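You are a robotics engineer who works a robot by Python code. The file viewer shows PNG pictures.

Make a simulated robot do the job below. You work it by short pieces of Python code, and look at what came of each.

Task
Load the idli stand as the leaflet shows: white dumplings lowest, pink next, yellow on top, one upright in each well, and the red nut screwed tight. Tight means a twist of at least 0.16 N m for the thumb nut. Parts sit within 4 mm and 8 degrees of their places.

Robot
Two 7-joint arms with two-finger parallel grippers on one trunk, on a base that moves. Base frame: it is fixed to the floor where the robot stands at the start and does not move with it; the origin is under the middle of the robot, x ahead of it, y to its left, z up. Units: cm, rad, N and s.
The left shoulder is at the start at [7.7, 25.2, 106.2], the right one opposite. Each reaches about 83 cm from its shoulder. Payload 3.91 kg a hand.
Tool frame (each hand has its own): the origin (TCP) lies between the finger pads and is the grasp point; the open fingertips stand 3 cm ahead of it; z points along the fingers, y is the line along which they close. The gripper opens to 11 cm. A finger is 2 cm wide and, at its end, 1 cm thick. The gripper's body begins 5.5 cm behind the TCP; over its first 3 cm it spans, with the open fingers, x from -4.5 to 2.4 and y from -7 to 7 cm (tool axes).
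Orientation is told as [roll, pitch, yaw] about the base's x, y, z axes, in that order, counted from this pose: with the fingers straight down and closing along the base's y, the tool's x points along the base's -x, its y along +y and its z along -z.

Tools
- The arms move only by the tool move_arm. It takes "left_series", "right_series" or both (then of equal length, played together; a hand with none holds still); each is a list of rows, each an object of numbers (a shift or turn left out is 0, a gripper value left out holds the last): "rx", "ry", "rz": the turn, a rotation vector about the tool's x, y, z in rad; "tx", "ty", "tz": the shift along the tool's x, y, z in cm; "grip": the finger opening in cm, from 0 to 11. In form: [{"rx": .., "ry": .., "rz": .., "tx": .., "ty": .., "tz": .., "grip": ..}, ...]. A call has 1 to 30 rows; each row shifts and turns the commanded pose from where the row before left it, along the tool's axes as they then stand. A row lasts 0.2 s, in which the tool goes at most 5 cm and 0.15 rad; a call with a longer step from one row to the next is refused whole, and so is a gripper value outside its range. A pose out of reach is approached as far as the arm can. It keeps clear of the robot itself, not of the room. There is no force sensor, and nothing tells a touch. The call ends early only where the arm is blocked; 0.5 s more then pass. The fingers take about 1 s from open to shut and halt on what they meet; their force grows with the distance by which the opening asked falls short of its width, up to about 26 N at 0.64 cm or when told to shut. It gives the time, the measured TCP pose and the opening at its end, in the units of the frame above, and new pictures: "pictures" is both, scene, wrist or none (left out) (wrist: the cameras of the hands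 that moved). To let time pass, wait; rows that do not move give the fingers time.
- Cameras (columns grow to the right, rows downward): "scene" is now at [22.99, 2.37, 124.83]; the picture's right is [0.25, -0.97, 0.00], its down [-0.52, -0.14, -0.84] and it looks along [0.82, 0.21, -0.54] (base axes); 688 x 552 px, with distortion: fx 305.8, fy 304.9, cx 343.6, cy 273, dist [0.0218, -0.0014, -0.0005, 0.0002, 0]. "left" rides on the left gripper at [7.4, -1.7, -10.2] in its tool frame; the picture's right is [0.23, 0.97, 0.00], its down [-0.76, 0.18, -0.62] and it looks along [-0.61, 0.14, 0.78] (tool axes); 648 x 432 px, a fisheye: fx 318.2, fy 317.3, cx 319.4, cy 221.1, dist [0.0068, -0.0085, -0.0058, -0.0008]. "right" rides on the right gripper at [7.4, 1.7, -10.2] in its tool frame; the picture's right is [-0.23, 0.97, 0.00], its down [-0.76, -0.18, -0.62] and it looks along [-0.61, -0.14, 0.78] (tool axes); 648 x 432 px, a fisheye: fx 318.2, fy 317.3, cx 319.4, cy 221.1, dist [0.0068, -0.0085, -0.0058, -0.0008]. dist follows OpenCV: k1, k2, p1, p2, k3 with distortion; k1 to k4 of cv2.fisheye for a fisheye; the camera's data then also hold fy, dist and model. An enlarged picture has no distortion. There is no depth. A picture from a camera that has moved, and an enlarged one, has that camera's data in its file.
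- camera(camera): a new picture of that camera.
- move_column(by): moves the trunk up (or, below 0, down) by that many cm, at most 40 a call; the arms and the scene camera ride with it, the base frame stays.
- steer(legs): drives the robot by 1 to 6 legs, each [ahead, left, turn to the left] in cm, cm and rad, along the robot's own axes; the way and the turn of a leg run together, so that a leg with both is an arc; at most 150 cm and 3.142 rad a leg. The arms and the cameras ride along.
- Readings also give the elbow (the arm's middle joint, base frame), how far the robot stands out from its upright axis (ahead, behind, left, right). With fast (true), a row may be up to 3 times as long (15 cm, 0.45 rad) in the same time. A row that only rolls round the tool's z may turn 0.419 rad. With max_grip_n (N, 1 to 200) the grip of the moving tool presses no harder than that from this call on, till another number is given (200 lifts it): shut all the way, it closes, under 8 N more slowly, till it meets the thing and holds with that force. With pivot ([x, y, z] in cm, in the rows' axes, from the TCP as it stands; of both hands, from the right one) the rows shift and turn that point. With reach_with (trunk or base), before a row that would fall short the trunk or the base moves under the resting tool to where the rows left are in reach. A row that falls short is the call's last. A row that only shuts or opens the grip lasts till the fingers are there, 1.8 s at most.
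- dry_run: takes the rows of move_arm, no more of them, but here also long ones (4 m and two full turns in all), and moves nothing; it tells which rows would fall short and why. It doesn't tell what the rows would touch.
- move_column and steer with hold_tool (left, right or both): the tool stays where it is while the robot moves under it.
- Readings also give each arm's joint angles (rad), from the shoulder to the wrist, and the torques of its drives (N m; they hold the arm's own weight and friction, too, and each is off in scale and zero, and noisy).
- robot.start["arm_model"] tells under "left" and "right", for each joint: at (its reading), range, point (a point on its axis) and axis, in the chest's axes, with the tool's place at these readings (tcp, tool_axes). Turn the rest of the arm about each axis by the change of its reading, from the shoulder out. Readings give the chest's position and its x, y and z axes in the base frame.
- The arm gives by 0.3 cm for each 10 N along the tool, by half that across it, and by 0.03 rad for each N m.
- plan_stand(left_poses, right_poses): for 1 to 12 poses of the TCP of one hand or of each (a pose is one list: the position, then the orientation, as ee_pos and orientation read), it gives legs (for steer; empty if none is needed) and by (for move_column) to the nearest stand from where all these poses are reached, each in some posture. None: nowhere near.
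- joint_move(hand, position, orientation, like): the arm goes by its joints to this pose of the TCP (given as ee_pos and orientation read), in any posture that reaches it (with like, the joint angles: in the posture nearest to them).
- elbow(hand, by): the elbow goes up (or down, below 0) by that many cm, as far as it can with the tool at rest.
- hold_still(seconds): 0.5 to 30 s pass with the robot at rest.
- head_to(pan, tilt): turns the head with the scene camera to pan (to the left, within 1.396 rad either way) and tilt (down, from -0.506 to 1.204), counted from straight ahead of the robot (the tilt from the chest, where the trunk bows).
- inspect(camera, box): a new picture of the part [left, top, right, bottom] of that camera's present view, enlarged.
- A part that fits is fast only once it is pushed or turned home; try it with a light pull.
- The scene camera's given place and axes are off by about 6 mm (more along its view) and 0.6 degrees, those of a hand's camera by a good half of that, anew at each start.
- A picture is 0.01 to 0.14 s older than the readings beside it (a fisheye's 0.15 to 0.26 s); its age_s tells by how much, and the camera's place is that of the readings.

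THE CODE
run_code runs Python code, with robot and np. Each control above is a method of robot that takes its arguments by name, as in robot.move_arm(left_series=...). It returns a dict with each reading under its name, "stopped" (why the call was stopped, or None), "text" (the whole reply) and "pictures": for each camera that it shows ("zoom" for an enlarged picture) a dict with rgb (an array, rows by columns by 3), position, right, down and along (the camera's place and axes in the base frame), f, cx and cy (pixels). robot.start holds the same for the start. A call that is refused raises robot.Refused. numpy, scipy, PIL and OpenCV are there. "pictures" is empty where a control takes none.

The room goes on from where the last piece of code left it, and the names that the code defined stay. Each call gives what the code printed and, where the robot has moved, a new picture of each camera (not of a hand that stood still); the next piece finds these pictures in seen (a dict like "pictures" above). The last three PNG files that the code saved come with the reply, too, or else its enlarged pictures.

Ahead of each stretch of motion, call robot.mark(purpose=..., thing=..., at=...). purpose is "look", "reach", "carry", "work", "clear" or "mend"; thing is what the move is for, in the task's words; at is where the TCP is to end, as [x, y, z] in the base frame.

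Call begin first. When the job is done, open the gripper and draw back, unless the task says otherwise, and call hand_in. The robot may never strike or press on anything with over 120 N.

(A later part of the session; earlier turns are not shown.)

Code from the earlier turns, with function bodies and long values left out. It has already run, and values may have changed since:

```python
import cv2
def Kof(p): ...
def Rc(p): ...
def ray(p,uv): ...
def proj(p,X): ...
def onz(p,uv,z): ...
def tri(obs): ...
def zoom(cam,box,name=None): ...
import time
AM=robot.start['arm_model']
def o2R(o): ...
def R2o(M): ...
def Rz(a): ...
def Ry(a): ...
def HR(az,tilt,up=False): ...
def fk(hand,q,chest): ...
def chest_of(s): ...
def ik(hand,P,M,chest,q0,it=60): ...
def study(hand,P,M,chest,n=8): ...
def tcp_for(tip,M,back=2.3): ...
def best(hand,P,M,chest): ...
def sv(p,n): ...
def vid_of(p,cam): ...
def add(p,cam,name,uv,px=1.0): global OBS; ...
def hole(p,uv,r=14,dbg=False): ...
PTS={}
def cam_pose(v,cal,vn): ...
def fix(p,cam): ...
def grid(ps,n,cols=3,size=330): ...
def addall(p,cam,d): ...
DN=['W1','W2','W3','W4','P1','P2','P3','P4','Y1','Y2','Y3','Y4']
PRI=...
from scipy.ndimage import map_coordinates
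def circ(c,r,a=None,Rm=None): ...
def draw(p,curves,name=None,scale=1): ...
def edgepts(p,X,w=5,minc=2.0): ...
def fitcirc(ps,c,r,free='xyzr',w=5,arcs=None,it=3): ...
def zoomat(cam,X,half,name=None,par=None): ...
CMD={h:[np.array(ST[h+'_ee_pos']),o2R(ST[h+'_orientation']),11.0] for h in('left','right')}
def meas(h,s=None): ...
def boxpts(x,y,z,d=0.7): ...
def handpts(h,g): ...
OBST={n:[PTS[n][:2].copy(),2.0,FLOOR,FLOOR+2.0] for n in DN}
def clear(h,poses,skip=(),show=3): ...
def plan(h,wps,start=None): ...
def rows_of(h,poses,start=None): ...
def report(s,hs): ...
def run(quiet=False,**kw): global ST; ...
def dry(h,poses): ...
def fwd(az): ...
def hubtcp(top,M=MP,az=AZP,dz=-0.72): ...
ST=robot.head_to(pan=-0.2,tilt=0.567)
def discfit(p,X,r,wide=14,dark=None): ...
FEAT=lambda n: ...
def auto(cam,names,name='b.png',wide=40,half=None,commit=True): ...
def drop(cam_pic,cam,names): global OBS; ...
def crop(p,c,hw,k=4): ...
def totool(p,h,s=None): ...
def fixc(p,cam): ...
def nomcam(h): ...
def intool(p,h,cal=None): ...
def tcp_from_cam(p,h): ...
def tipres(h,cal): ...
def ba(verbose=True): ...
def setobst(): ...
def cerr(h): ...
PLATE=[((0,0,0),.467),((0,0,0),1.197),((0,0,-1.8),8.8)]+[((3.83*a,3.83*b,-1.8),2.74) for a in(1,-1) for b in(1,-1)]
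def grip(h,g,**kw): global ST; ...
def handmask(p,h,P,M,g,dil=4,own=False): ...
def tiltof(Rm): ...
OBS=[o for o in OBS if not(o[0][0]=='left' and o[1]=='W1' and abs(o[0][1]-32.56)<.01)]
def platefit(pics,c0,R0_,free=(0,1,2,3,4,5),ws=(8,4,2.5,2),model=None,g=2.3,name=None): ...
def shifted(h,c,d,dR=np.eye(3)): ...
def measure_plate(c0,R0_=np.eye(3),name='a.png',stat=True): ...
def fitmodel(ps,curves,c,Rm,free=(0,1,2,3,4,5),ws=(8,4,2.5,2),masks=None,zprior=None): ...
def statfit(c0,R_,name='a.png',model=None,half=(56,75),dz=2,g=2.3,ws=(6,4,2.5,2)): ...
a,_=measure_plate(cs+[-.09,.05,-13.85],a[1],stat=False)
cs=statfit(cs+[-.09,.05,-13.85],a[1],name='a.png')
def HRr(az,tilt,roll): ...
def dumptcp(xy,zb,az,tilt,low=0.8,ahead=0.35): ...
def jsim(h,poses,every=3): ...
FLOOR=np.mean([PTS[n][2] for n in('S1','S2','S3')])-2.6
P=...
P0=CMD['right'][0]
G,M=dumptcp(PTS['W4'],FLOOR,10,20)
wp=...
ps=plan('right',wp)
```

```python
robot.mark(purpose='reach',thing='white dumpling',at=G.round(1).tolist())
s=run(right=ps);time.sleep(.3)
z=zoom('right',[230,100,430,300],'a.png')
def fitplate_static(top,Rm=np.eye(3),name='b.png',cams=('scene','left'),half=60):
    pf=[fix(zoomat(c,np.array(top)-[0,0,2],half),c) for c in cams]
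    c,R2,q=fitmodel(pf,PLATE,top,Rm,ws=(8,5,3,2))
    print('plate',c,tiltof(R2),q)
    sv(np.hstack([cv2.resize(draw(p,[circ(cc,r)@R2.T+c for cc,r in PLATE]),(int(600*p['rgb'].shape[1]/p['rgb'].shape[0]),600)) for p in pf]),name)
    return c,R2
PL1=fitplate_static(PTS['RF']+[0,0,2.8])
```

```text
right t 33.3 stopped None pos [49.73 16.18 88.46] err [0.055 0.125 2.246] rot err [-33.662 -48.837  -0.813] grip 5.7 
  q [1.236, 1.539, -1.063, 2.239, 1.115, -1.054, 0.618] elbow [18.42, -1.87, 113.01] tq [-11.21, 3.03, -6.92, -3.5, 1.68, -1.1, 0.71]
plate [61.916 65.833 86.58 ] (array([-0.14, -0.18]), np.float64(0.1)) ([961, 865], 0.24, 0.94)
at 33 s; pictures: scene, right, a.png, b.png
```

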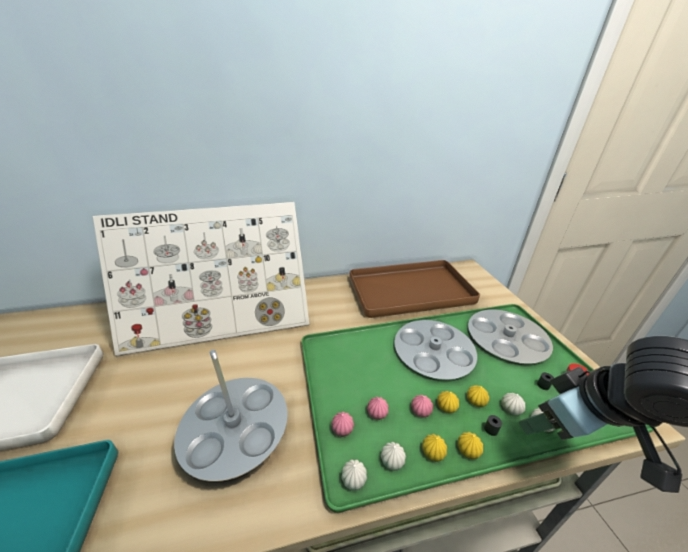

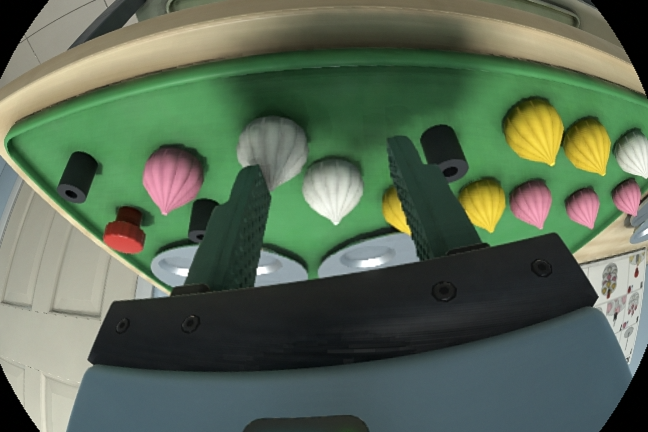

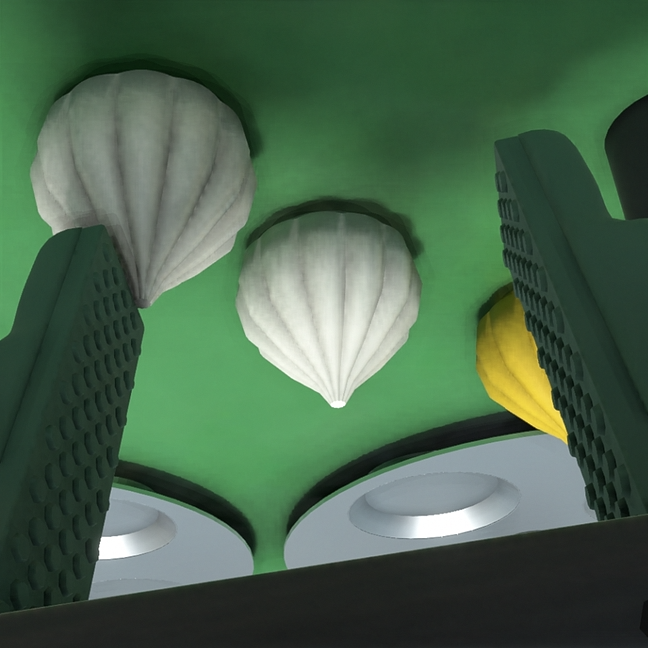

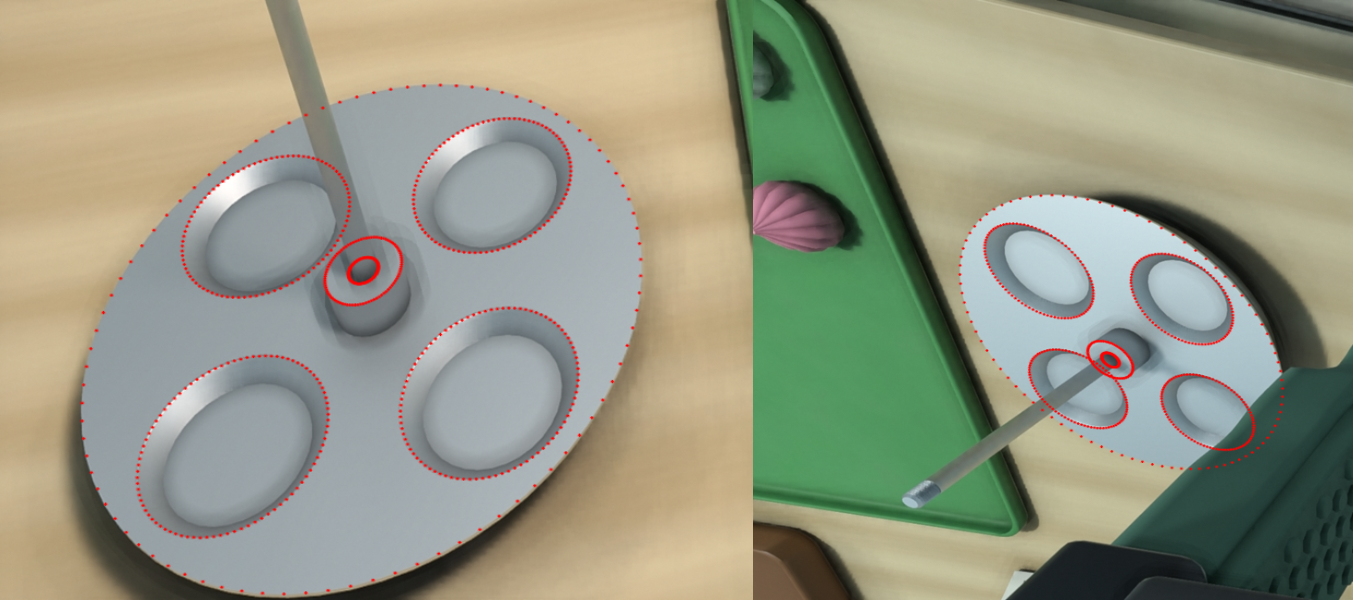

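```python
zf=fix(z,'right');print('W4 tip now',onz(zf,(146,306),85.85),'was',PTS['W4'],'W3',onz(zf,(338,404),85.85),'was',PTS['W3'])
for i,(P,M,g) in enumerate(ps[-9:]): print(i,P.round(2),(P+3*M[:,2]).round(2),R2o(M).round(2),round(g,1))
robot.mark(purpose='mend',thing='white dumpling',at=(G+[0,0,4]).round(1).tolist())
s=run(right=plan('right',[dict(P=G+[0,0,4],v=1.5)]));time.sleep(.3)
z=zoom('right',[230,100,430,300],'a.png')
```

```text
W4 tip now [52.106 13.617 85.85 ] was [50.104 16.13  85.913] W3 [55.754 16.726 85.85 ] was [55.701 16.788 85.904]
0 [52.63 23.05 93.92] [53.92 23.23 91.21] [-0.29 -0.34  0.87] 5.6
1 [52.01 21.58 93.35] [53.24 21.75 90.62] [-0.23 -0.36  0.73] 5.6
2 [51.39 20.12 92.79] [52.56 20.27 90.03] [-0.17 -0.37  0.58] 5.6
3 [50.77 18.65 92.22] [51.88 18.81 89.44] [-0.11 -0.37  0.43] 5.6
4 [50.24 17.39 91.53] [51.29 17.56 88.73] [-0.05 -0.36  0.29] 5.6
5 [49.88 16.53 90.58] [50.89 16.71 87.76] [ 0.   -0.35  0.17] 5.6
6 [49.69 16.09 89.29] [50.7  16.27 86.47] [ 0.   -0.35  0.17] 5.6
7 [49.67 16.05 87.76] [50.69 16.23 84.94] [ 0.   -0.35  0.17] 5.6
8 [49.67 16.05 86.21] [50.69 16.23 83.4 ] [ 0.   -0.35  0.17] 5.6
right t 34.2 stopped None pos [49.74 16.07 90.27] err [0.065 0.015 0.056] rot err [ 0.336 -1.905  0.467] grip 5.71 
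  q [1.269, 1.548, -1.019, 2.231, 1.244, -1.115, 0.56] elbow [18.03, -1.48, 113.22] tq [10.99, 6.66, 6.08, -0.74, 0.12, 0.29, 0.17]
at 34 s; pictures: scene, right, a.png
```

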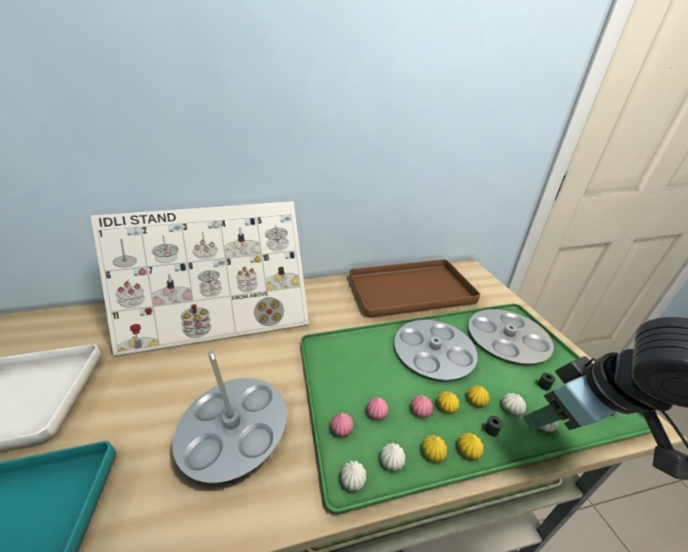

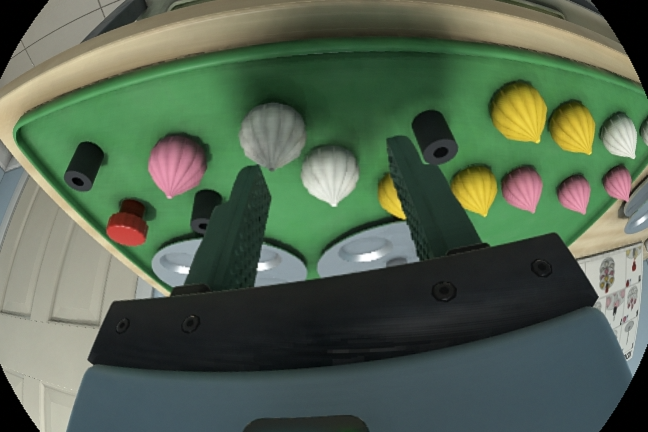

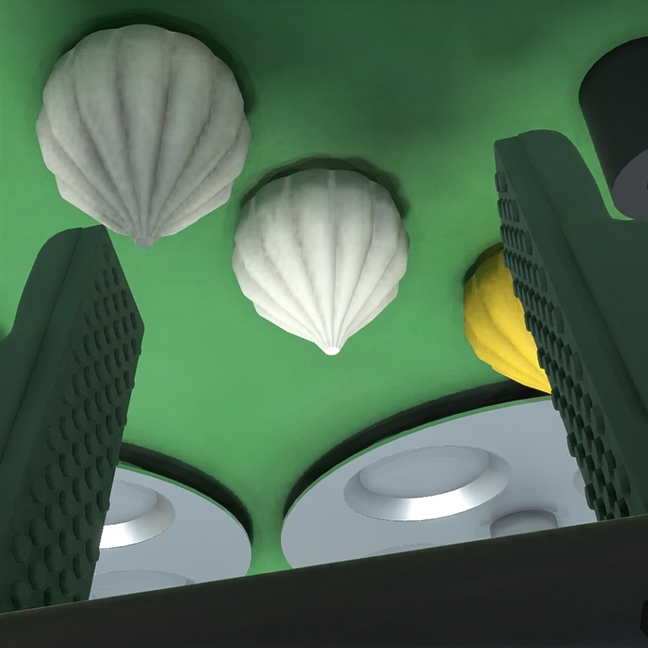

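```python
zf=fix(z,'right');print('W4 tip now',onz(zf,(146,241),85.87),'W3',onz(zf,(332,351),85.87))
zs=zoom('scene',[480,370,590,480],'b.png')
zsf=fix(zs,'scene');print(proj(zsf,PTS['W4']),proj(zsf,onz(zf,(146,241),85.87)),proj(zsf,PTS['W3']))
zw=zoom('right',[50,90,330,270],'c.png');zwf=fix(zw,'right')
draw(zwf,[circ(PTS[n],.3) for n in('W4','W3','P4','S2','S3','N')],'c.png')
# the swept volume of the fingers against this dumpling, on the commanded path
fine=plan('right',[dict(P=P,M=M,g=g,n=4) for P,M,g in ps[-12:]],start=ps[-13])
sav=OBST;OBST={k:sav[k] for k in('W4','W4t')};clear('right',fine);OBST=sav
```

```text
W4 tip now [52.235 13.622 85.87 ] W3 [56.044 16.845 85.87 ]
[398.702 268.972] [413.93  196.702] [263.737 126.767]
 clearance [(('fingers', 'W4'), (0.8, 45)), (('fingers', 'W4t'), (1.88, 40))] [(('body', 'W4t'), (5.69, 47)), (('body', 'W4'), (6.82, 47))]
at 34 s; pictures: b.png, c.png
```

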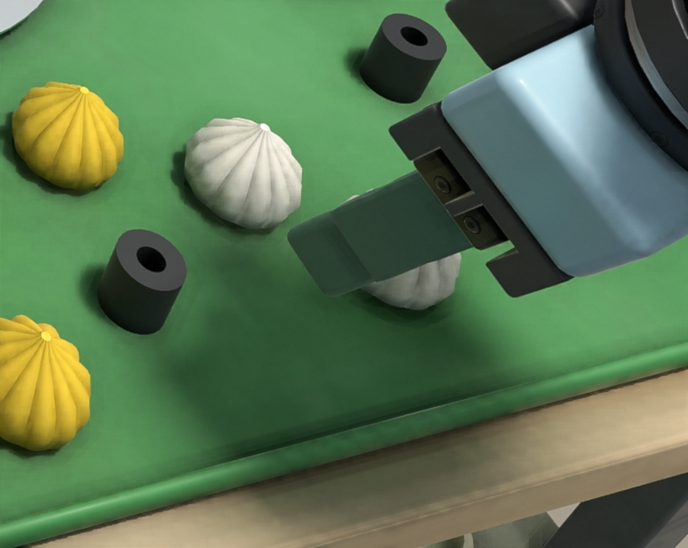

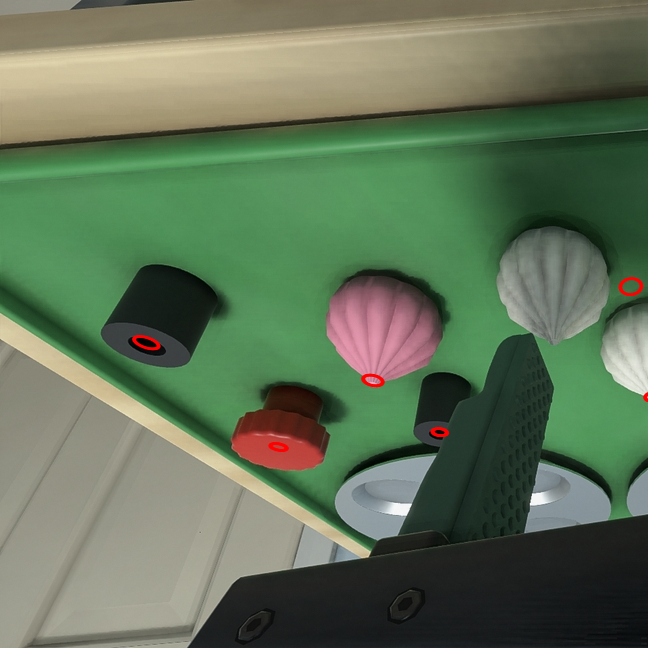

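```python
print(ST['trunk travel left (down, up)'],ST['chest position'])
PROF=np.array([(0,1.45),(.3,1.7),(.7,1.92),(1.2,2.0),(1.7,1.87),(2.2,1.48),(2.8,.85),(3.3,.35),(3.62,.17)])
def dsil(p,b,Rm=np.eye(3),n=60):
    "outline of a dumpling with its bottom centre at b: pixels and outward normals"
    X=np.vstack([circ((0,0,z),r,np.linspace(0,2*np.pi,48,endpoint=False)) for z,r in PROF])@Rm.T+b
    uv=proj(p,X).astype(np.float32);hl=cv2.convexHull(uv).reshape(-1,2).astype(float)
    hl=np.vstack([hl,hl[:1]]);d=np.r_[0,np.cumsum(np.linalg.norm(np.diff(hl,axis=0),axis=1))];t=np.linspace(0,d[-1],n,endpoint=False)
    q=np.c_[np.interp(t,d,hl[:,0]),np.interp(t,d,hl[:,1])];tg=np.roll(q,-1,0)-np.roll(q,1,0);nn=np.c_[tg[:,1],-tg[:,0]];nn/=np.linalg.norm(nn,axis=1)[:,None]
    if ((q-q.mean(0))*nn).sum()<0: nn=-nn
    return q,nn
def ddraw(p,bs,name=None,Rs=None):
    im=p['rgb'].copy()
    for i,b in enumerate(bs):
        Rm=np.eye(3) if Rs is None else Rs[i]
        for u in np.vstack([dsil(p,b,Rm)[0],proj(p,circ((0,0,3.62),.17,np.linspace(0,6,8))@Rm.T+b)]): cv2.circle(im,(int(u[0]*16),int(u[1]*16)),14,(255,0,0),-1,cv2.LINE_AA,4)
    if name: sv(im,name)
    return im
z=zoom('right',[230,90,370,230]);zf=fix(z,'right')
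b3=onz(zf,proj(zf,onz(fix(zw,'right'),(0,0),0)) if 0 else proj(zf,[56.044,16.845,85.87]),85.87)-[0,0,3.62];b4=np.array([52.235,13.622,82.25])
ddraw(zf,[b3,b4],'a.png')
z2=zoom('right',[470,70,648,230]);ddraw(fix(z2,'right'),[PTS[n]-[0,0,3.62] for n in('Y1','Y2','Y3','P3')],'b.png')
```

```text
[-40.5, 10.9] [13.05, 56.7, 115.14]
at 34 s; pictures: a.png, b.png
```

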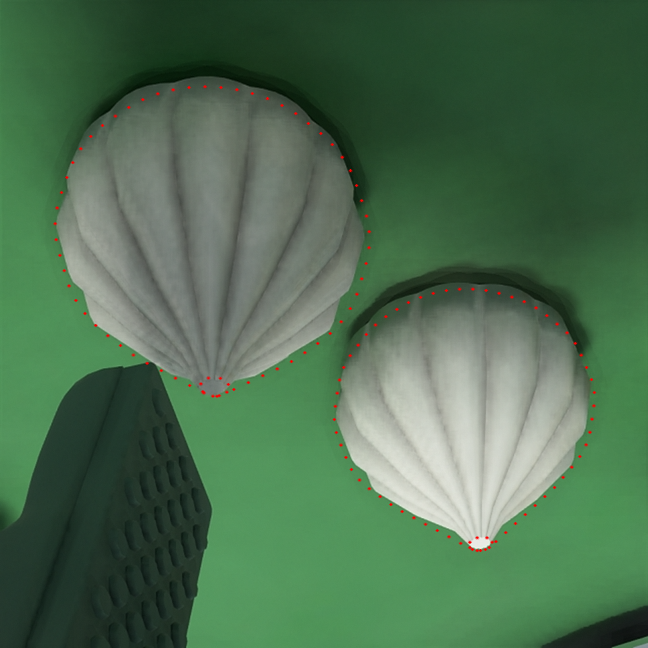

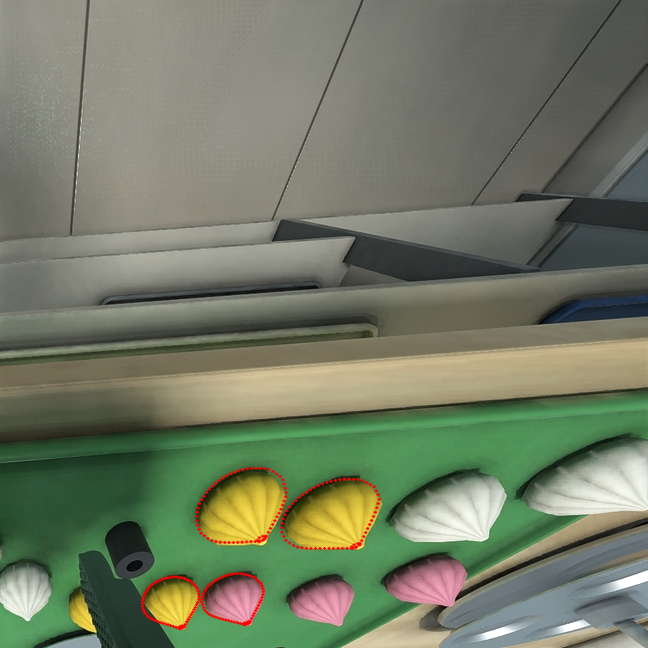

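```python
PROF=np.array([(0,1.5),(.3,1.74),(.7,1.92),(1.15,1.96),(1.7,1.8),(2.2,1.42),(2.8,.76),(3.3,.29),(3.62,.17)])
def moved(n,xy):
    global OBS
    OBS=[(v,(nn+'_old' if nn==n else nn),d,sg) for v,nn,d,sg in OBS]
    for k,(req,g) in enumerate(PRI):
        pass
    PTS[n+'_old']=PTS[n].copy();PTS[n]=np.r_[xy[:2],PTS[n][2]]
    for k in(n,n+'t'):
        if k in OBST: OBST[k][0]=np.array(xy[:2],float)
DN0=[n for n in DN if n!='W4']+['W4_old']
PRI[3]=(DN0,lambda P:(np.array([P[n][2] for n in DN0])-np.mean([P[n][2] for n in DN0]))/0.04)
moved('W4',[51.92,13.58])
def cmdcam(p,h):
    "hand picture placed by the commanded pose of the hand"
    q=intool(p,h);P,M,g=CMD[h];q['position']=P+M@q['position']
    for k in('right','down','along'): q[k]=M@q[k]
    return q
def dfit(p,b,mask=None,free=2,w=30,Rm=np.eye(3)):
    "fit a dumpling's place to its outline against the green tray"
    b=np.array(b,float);im=cv2.GaussianBlur(p['rgb'].astype(np.float32),(0,0),1.2)
    gr=(im[...,1]-np.maximum(im[...,0],im[...,2]))/(im[...,1]+8);fg=np.clip((0.2-gr)/0.12,0,1)
    if mask is None: mask=np.zeros(fg.shape,np.uint8)
    def score(bb,d):
        q,n=dsil(p,bb,Rm);s=lambda Q,A:map_coordinates(A,[Q[:,1],Q[:,0]],order=1,mode='nearest')
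        ok=(s(q,mask.astype(np.float32))<.5)
        return sum(((s(q-k*n,fg)-s(q+k*n,fg))*ok).sum() for k in (d/2,d))/2/len(q)
    px=np.linalg.norm(proj(p,b+[0,0,1])-proj(p,b+[0,0,1]+p['right']))
    for rg_,st_,d in((1.2,.3,.35*px),(.3,.1,.15*px),(.1,.04,.09*px)):
        g=np.arange(-rg_,rg_+1e-6,st_);c=[b+[x,y,0] for x in g for y in g];sc_=[score(bb,d) for bb in c];b=c[int(np.argmax(sc_))]
    return b,round(float(max(sc_)),2)
def look_dump(h,n,name='a.png'):
    time.sleep(.25);par=robot.camera(camera=h)['pictures'][h];b0=np.r_[PTS[n][:2],FLOOR];u=proj(cmdcam(par,h),b0+[0,0,1.5])
    x0=int(np.clip(u[0]-90,0,468));y0=int(np.clip(u[1]-90,0,252));z=cmdcam(zoom(h,[x0,y0,x0+180,y0+180]),h)
    b,sc_=dfit(z,b0,handmask(z,h,*CMD[h],own=True));print(n,'found at',b,'off',(b-b0)[:2],'score',sc_);ddraw(z,[b],name);return b,sc_
for az in(30,40,50):
    P,M=dumptcp(PTS['W4'],FLOOR,az,20);print(az,end='');clear('right',[(P,M,5.6)],skip=('W4','W4t','table'),show=2)
G,M=dumptcp(PTS['W4'],FLOOR,35,20)
robot.mark(purpose='mend',thing='white dumpling',at=G.round(1).tolist())
ps=plan('right',[dict(P=G+[0,0,4],M=M,v=1.5)]);clear('right',ps);s=run(right=ps)
b,sc_=look_dump('right','W4')
```

```text
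30 clearance [(('fingers', 'P4'), (0.64, 0)), (('fingers', 'P4t'), (0.82, 0))] [(('body', 'P4t'), (5.03, 0)), (('body', 'P4'), (6.34, 0))]
40 clearance [(('fingers', 'P4'), (0.89, 0)), (('fingers', 'P4t'), (0.98, 0))] [(('body', 'P4t'), (4.76, 0)), (('body', 'P4'), (6.31, 0))]
50 clearance [(('fingers', 'P4'), (1.36, 0)), (('fingers', 'P4t'), (1.44, 0))] [(('body', 'P4t'), (4.71, 0)), (('body', 'P4'), (6.31, 0))]
 clearance [(('fingers', 'W4t'), (1.25, 0)), (('fingers', 'P4t'), (2.45, 3)), (('fingers', 'W4'), (2.8, 1))] [(('body', 'P4t'), (8.8, 3)), (('body', 'W4t'), (9.45, 3)), (('body', 'S3'), (10.28, 3))]
right t 35.4 stopped None pos [51.65 13.37 90.23] err [0.087 0.04  0.016] rot err [ 1.306 -0.226  1.477] grip 5.71 
  q [1.265, 1.543, -0.991, 2.03, 1.525, -1.07, -0.148] elbow [18.19, -1.49, 112.68] tq [10.86, 7.85, 6.1, -0.82, 0.19, 0.31, 0.19]
W4 found at [51.94  13.64  82.253] off [0.02 0.06] score 0.63
at 35 s; pictures: scene, right, a.png
```

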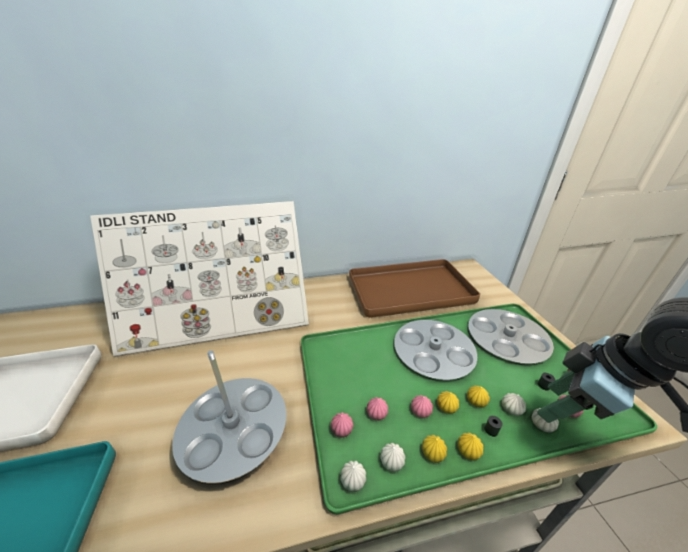

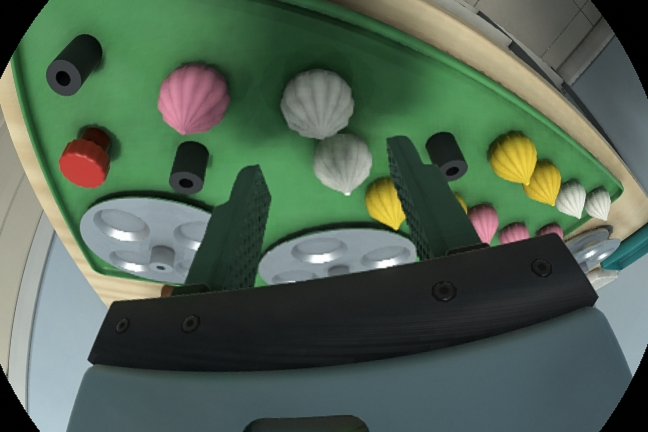

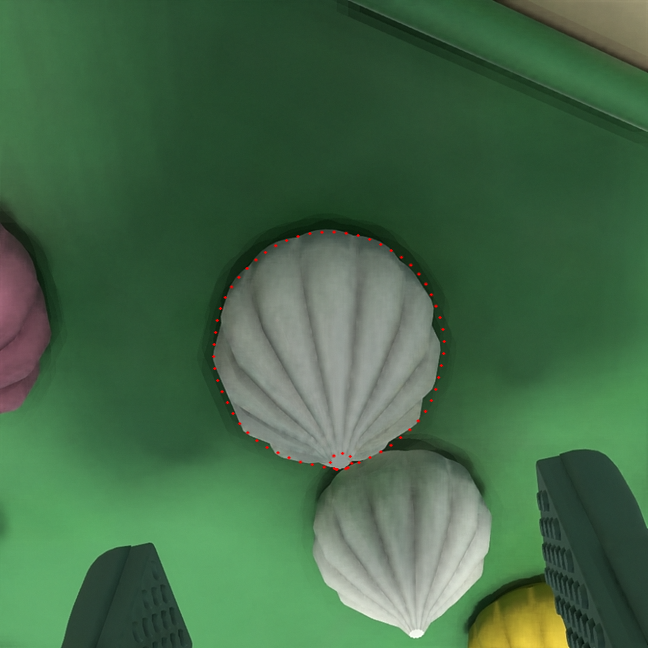

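```python
r2=auto('scene',['S1','S2','H2','H3'],'b.png',wide=8)
ba(['RT'])
PL1=fitplate_static(PTS['RF']+[0,0,2.8],name='c.png')
G,M=dumptcp(b,FLOOR,35,20,low=0.75)
s=run(right=plan('right',[dict(P=G+[0,0,1],v=1.5),dict(P=G,v=1)]))
assert abs(meas('right')[0][2]-G[2])<.5
z=zoom('right',[240,90,420,270],'a.png')
s=grip('right',0,max_grip_n=5)
z=zoom('right',[240,90,420,270],'b.png')
```

```text
rms 0.63 view noise [0.028 0.012 0.011 0.249 0.342 0.396] tips [-0.2 -0.2  0.  -0.6] [-0.4 -0.7 -0.1  0.7]
scene [0.097 0.335 0.077] [ 1.791 12.807  1.343]
left [-0.013  0.114 -0.145] [-0.143  2.644  4.272]
right [-0.317  0.051  0.845] [-0.501  3.125 -2.933]
RT [ 61.783  65.724 101.419] [0.05 0.04 0.09]
plate [61.942 65.856 86.57 ] (array([-0.18, -0.11]), np.float64(0.0)) ([945, 904], 0.23, 0.97)
right t 36.7 stopped None pos [51.63 13.41 86.33] err [0.047 0.02  0.166] rot err [ 3.991 -0.789  0.165] grip 5.71 
  q [1.201, 1.511, -1.035, 1.998, 1.459, -0.979, -0.145] elbow [18.89, -1.97, 111.97] tq [10.75, 7.86, 6.34, -0.48, 0.08, 0.38, 0.19]
right grip 3.63 t 38.4 None
at 38 s; pictures: scene, right, c.png, a.png, b.png
```

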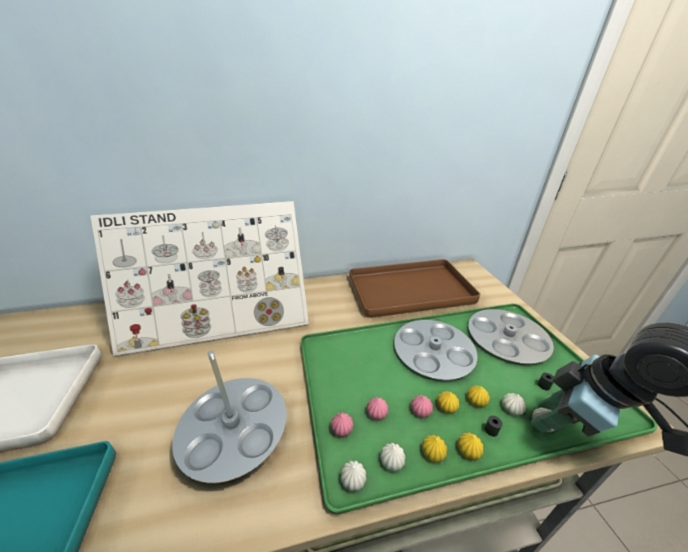

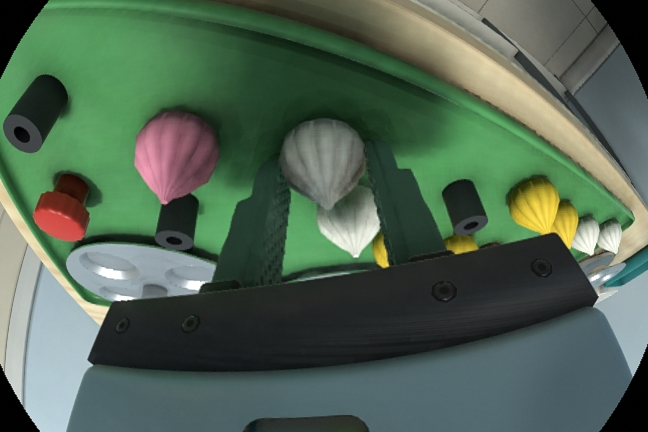

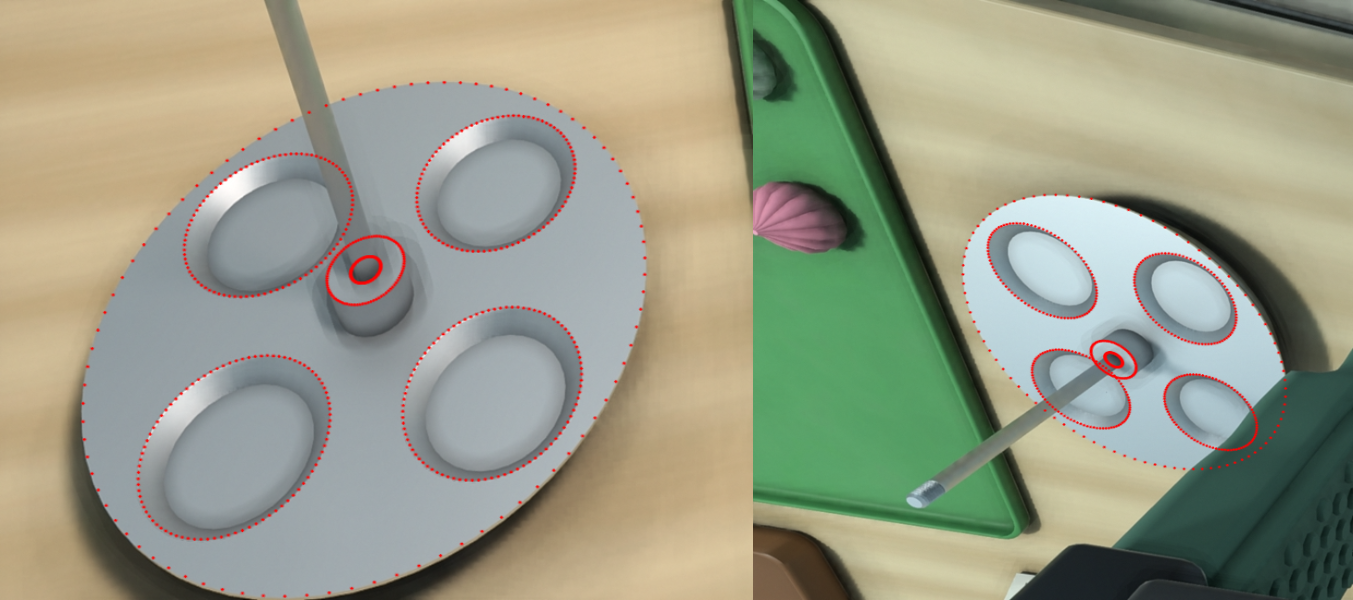

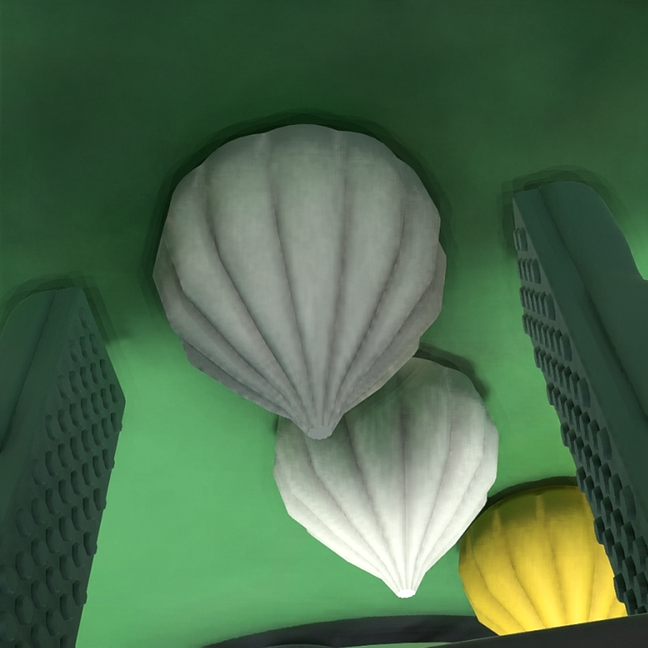

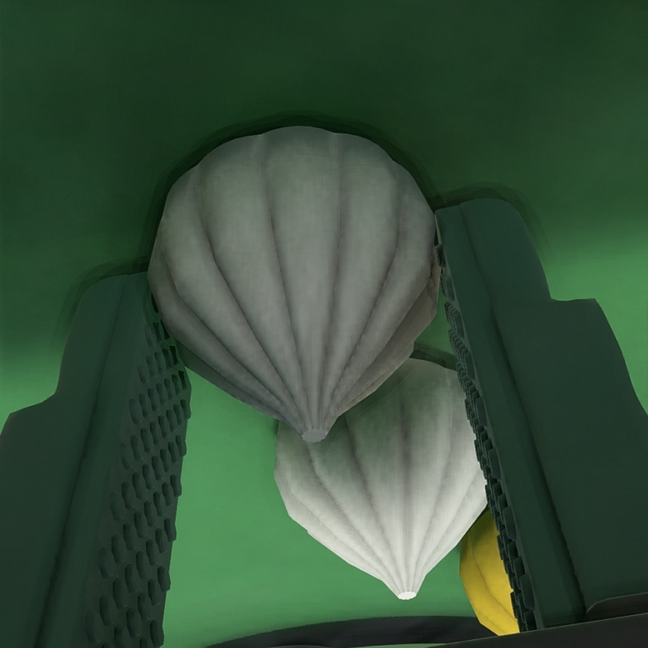

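```python
HELD={}
def note_held(h,b):
    z=cmdcam(zoom(h,[240,90,420,270]),h);P,M,g=CMD[h]
    bb,sc_=dfit(z,b,handmask(z,h,P,M,3.8,own=True));HELD[h]=(M.T@(bb-P),M.T@np.eye(3),z['rgb']);print('in hand',HELD[h][0],'shift',bb-b,sc_)
    return z
def wellpos(pl,ang):
    c,Rm=pl;return c+Rm@np.array([5.42*np.cos(np.radians(ang)),5.42*np.sin(np.radians(ang)),-1.8])
def placetcp(h,w,az,tilt,gap=0.17):
    "TCP that puts the held dumpling over the well's centre w (on the plate's top), fingertips gap above the plate"
    M=HR(az,tilt);o=M@HELD[h][0];lowz=(M@[1,0,3])[2]
    return np.array([w[0]-o[0],w[1]-o[1],w[2]+gap-lowz]),M
def carry(h,ang,az,tilt,pl,via=(),lift=5.5,hover=2.5):
    P0,M0,g=CMD[h];T,M=placetcp(h,wellpos(pl,ang),az,tilt)
    robot.mark(purpose='carry',thing=THING,at=T.round(1).tolist())
    out=T+[0,0,hover];app=T-4*fwd(az)+[0,0,hover+3.0]
    wp=[dict(P=P0+[0,0,lift+1.5],v=2.5,r=3)]+list(via)+[dict(P=app,M=M,r=3),dict(P=out,v=2)]
    ps=plan(h,wp);clear(h,[(P,M_,3.7) for P,M_,g in ps[2:]],skip=('table',));jsim(h,ps);return ps
def look_well(h,pl,ang,name='a.png'):
    time.sleep(.25);P,M,g=CMD[h]
    z=cmdcam(zoom(h,[170,20,490,290]),h);mk=handmask(z,h,P,M,3.7,own=True)
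    bb=P+M@HELD[h][0];Rd=M@HELD[h][1]
    for b_ in [bb]+PLACED: 
        q,n=dsil(z,b_);cv2.fillConvexPoly(mk,(q+8*n).astype(np.int32),1)
    c,Rm,q=fitmodel([z],PLATE,pl[0],pl[1],free=(0,1,2),masks=[mk],ws=(12,8,4,2.5,2))
    print('plate by hand camera',c,'off',c-pl[0],q)
    im=draw(z,[circ(cc,r)@Rm.T+c for cc,r in PLATE]);z2=cmdcam(zoom(h,[240,90,420,270]),h)
    sv(np.hstack([im,ddraw(z2,[bb],Rs=[Rd])]),name);return c,Rm
PLACED=[]
note_held('right',b)
for k in('W4','W4t'): del OBST[k]
PL1=(np.array([61.88,65.8,86.62]),np.eye(3));OBST['pl1'][3]=PL1[0][2]-1.8
THING='white dumpling'
ps=carry('right',315,85,20,PL1,via=[dict(P=[58,36,95],M=HR(60,20),r=8)])
s=run(right=ps)
pl=look_well('right',PL1,315)
```

```text
in hand [ 0.923 -0.028  3.826] shift [ 0.02 -0.02  0.  ] 0.37
 clearance [(('fingers', 'rod'), (1.92, 14)), (('fingers', 'pl1'), (2.67, 14)), (('fingers', 'W3t'), (4.54, 1))] [(('body', 'rod'), (1.12, 14)), (('body', 'pl1'), (10.18, 14)), (('body', 'P1t'), (10.21, 14))]
 model: margin 0.43 lowest elbow 103.7 miss 0.0 end q [ 1.69  0.1  -1.19  1.22  1.28 -1.45 -0.47]
right t 42.3 stopped None pos [65.63 61.63 90.94] err [-0.016  0.1    0.289] rot err [ 4.915 -0.439 -3.53 ] grip 3.63 
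  q [1.724, 0.108, -1.248, 1.216, 1.339, -1.407, -0.459] elbow [46.79, 30.47, 105.39] tq [27.0, -1.2, 5.48, 1.93, 0.11, 0.39, 0.26]
plate by hand camera [61.649 65.967 86.477] off [-0.231  0.167 -0.143] ([429], 0.39, 0.92)
at 42 s; pictures: scene, right, a.png
```

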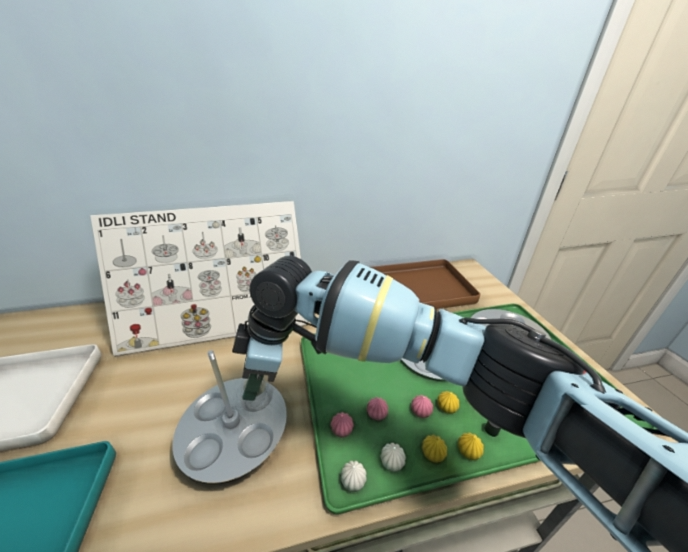

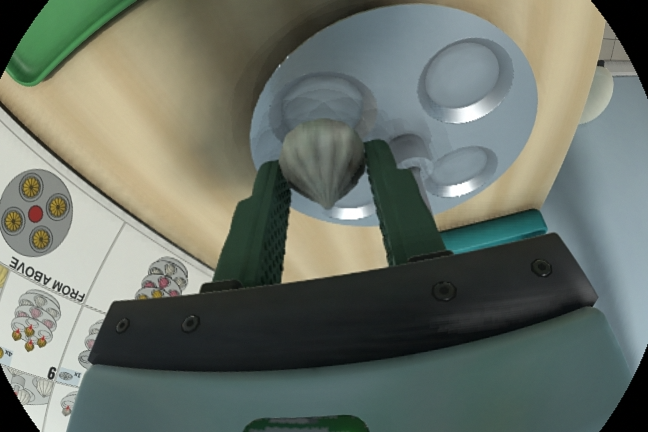

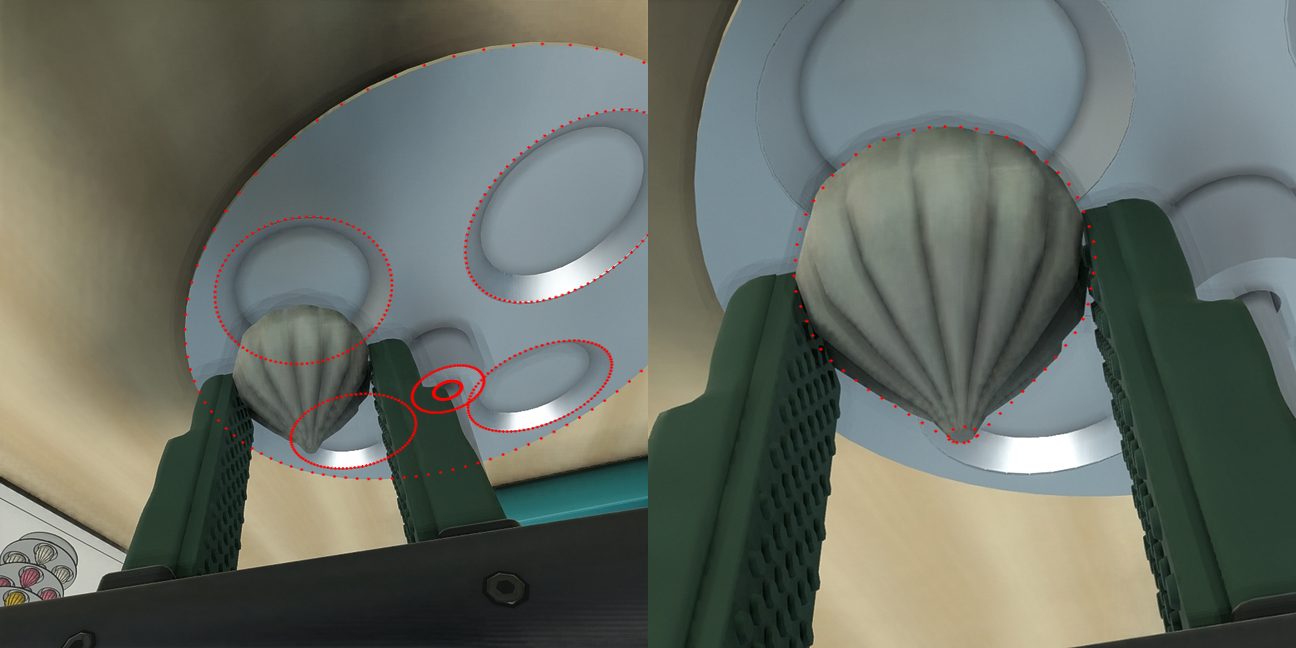

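```python
def put(h,pl,ang,az,tilt,opening=4.9):
    T,M=placetcp(h,wellpos(pl,ang),az,tilt)
    s=run(**{h:plan(h,[dict(P=T+[0,0,1.0],v=1.3),dict(P=T,v=.6)])})
    robot.mark(purpose='clear',thing=THING,at=(T+[0,0,4]).round(1).tolist())
    grip(h,opening);time.sleep(.2)
    w=wellpos(pl,ang);z=cmdcam(zoom(h,[240,90,420,270]),h);ddraw(z,[w-[0,0,.84]],'a.png');return w
w=put('right',pl,315,85,20)
```

```text
right t 43.2 stopped None pos [65.57 61.61 88.3 ] err [ 0.155 -0.088  0.292] rot err [ 4.915 -0.439 -3.53 ] grip 3.63 
  q [1.681, 0.106, -1.264, 1.21, 1.309, -1.368, -0.469] elbow [46.14, 30.81, 103.62] tq [25.75, -1.07, 5.08, 2.14, 0.29, 0.16, 0.26]
right grip 4.94 t 43.7 None
at 44 s; pictures: scene, right, a.png
```

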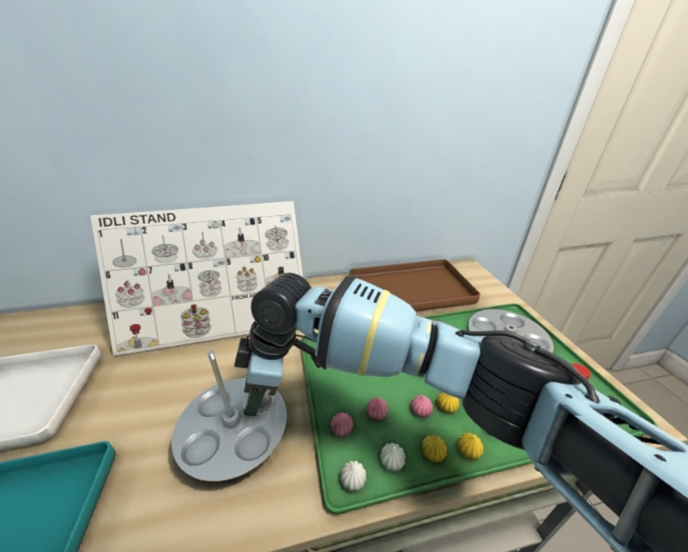

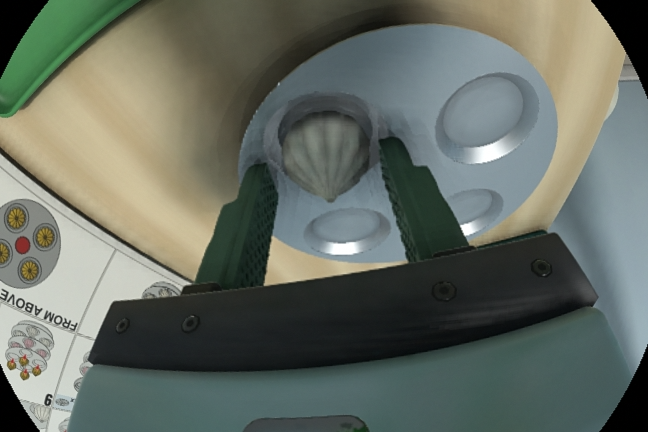

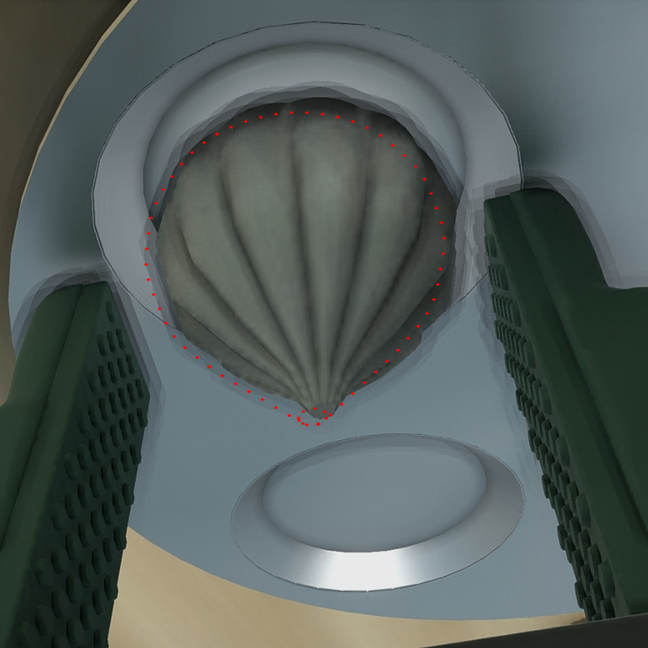

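```python
def yawsearch(pf,top,masks=None,rng_=np.arange(-44,46,2.)):
    best_=[]
    for yw in rng_:
        t=0
        for p in pf:
            g=cv2.GaussianBlur(p['rgb'].astype(np.float32).mean(2),(0,0),3);gm=np.sqrt(np.hypot(cv2.Sobel(g,cv2.CV_32F,1,0),cv2.Sobel(g,cv2.CV_32F,0,1)))
            uv=proj(p,np.vstack([circ(cc,r)@Rz(yw).T+top for cc,r in PLATE[3:]]));t+=np.minimum(map_coordinates(gm,[uv[:,1],uv[:,0]],order=1),4).mean()
        best_.append(t)
    return rng_[int(np.argmax(best_))]
zs=fix(zoomat('scene',PL1[0]-[0,0,2],60),'scene');zl=fix(zoomat('left',PL1[0]-[0,0,2],54),'left')
yw=yawsearch([zs,zl],PL1[0]);print(yw)
PL1b=fitplate_static(PL1[0],Rz(yw),name='b.png')
pl2=look_well('right',(pl[0],PL1b[1]),315)
```

```text
-8.0
plate [62.03  65.735 86.636] (array([ 0.55, -3.02]), np.float64(-6.5)) ([861, 848], 0.21, 0.95)
plate by hand camera [61.832 65.906 86.648] off [ 0.183 -0.061  0.171] ([372], 0.23, 0.97)
at 44 s; pictures: b.png, a.png
```

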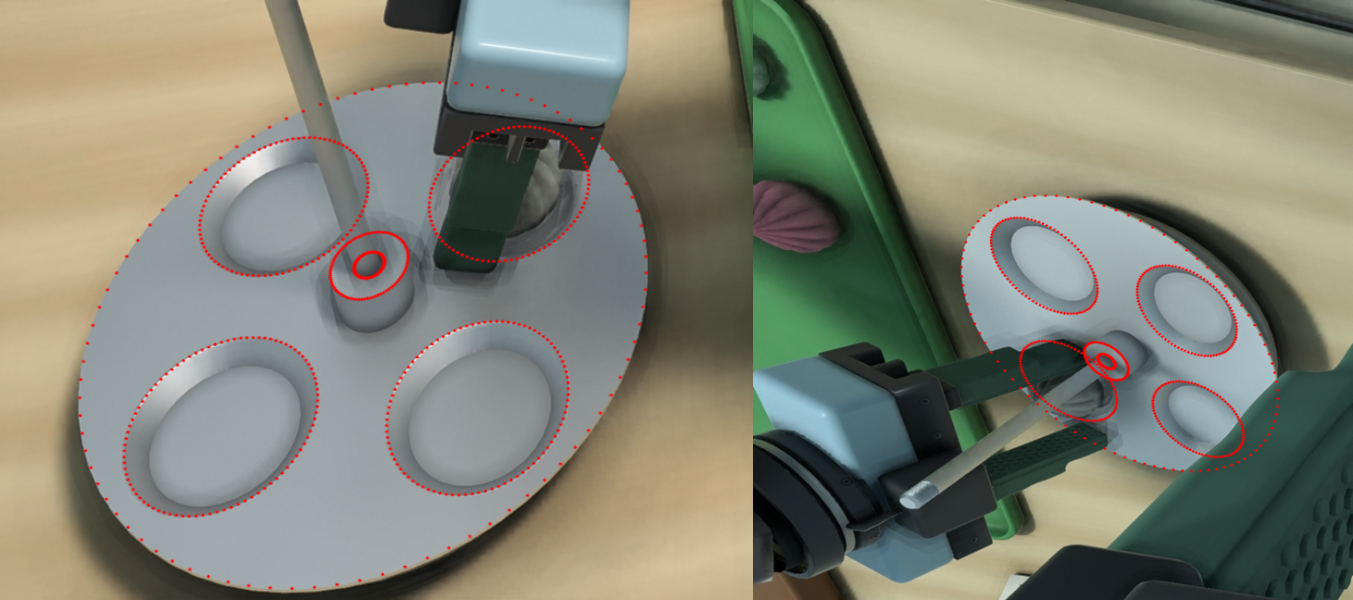

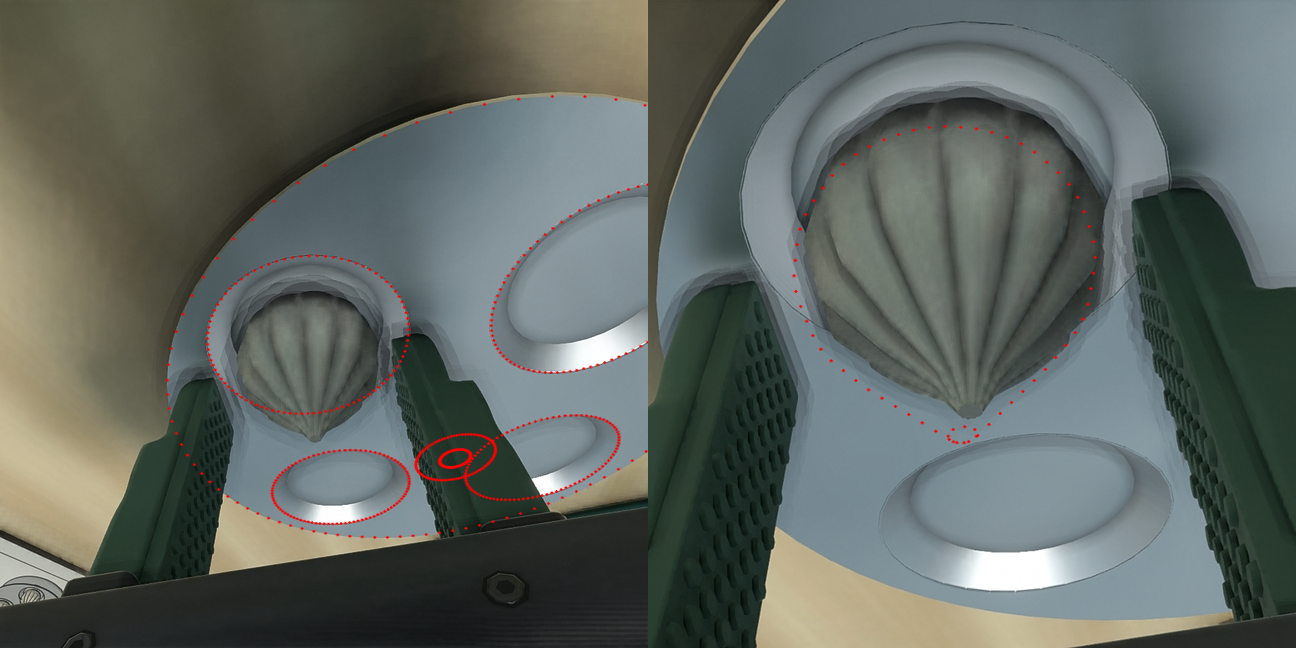

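```python
z=cmdcam(zoom('right',[240,80,420,260]),'right');c,Rm=pl2
w=wellpos(pl2,315)
im=draw(z,[circ((3.83,-3.83,-1.8),2.74)@Rm.T+c,circ((3.83,-3.83,-2.45),2.13)@Rm.T+c])
ddraw(dict(z,rgb=im),[w-Rm@[0,0,.84]],'a.png',Rs=[Rm])
```

```text
at 44 s; pictures: a.png
```

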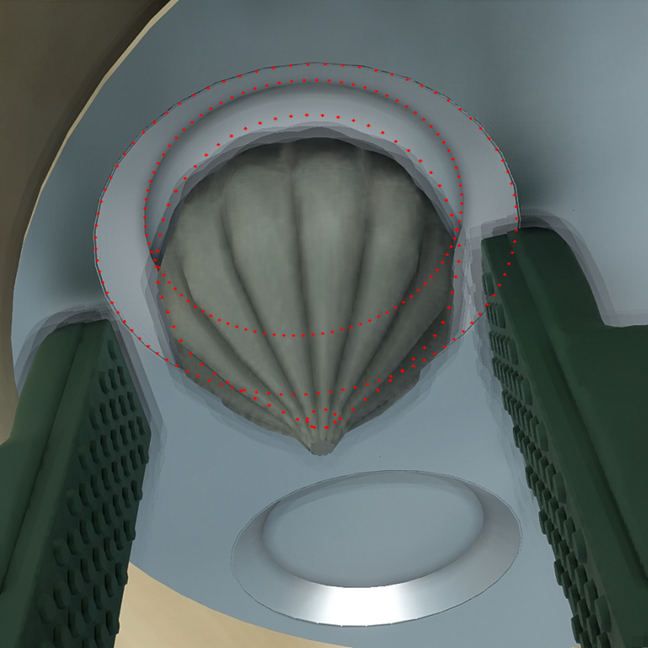

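```python
zA=cmdcam(zoom('right',[420,60,550,190]),'right');zB=cmdcam(zoom('right',[295,180,403,288]),'right')
def wl(ang,r,d): return circ((5.42*np.cos(np.radians(ang)),5.42*np.sin(np.radians(ang)),-1.8-d),r)@Rm.T+c
sv(np.hstack([draw(zA,[wl(225,2.74,0),wl(225,2.1,.7)]),draw(zB,[wl(45,2.74,0),wl(45,2.1,.7)])]),'a.png')
zl=fix(zoomat('left',wellpos(PL1b,315)+[0,0,1],18),'left');ddraw(zl,[wellpos(PL1b,315)-PL1b[1]@[0,0,.7]],'b.png',Rs=[PL1b[1]])
zs=fix(zoomat('scene',wellpos(PL1b,315)+[0,0,1],30),'scene');ddraw(zs,[wellpos(PL1b,315)-PL1b[1]@[0,0,.7]],'c.png',Rs=[PL1b[1]])
```

```text
at 44 s; pictures: a.png, b.png, c.png
```

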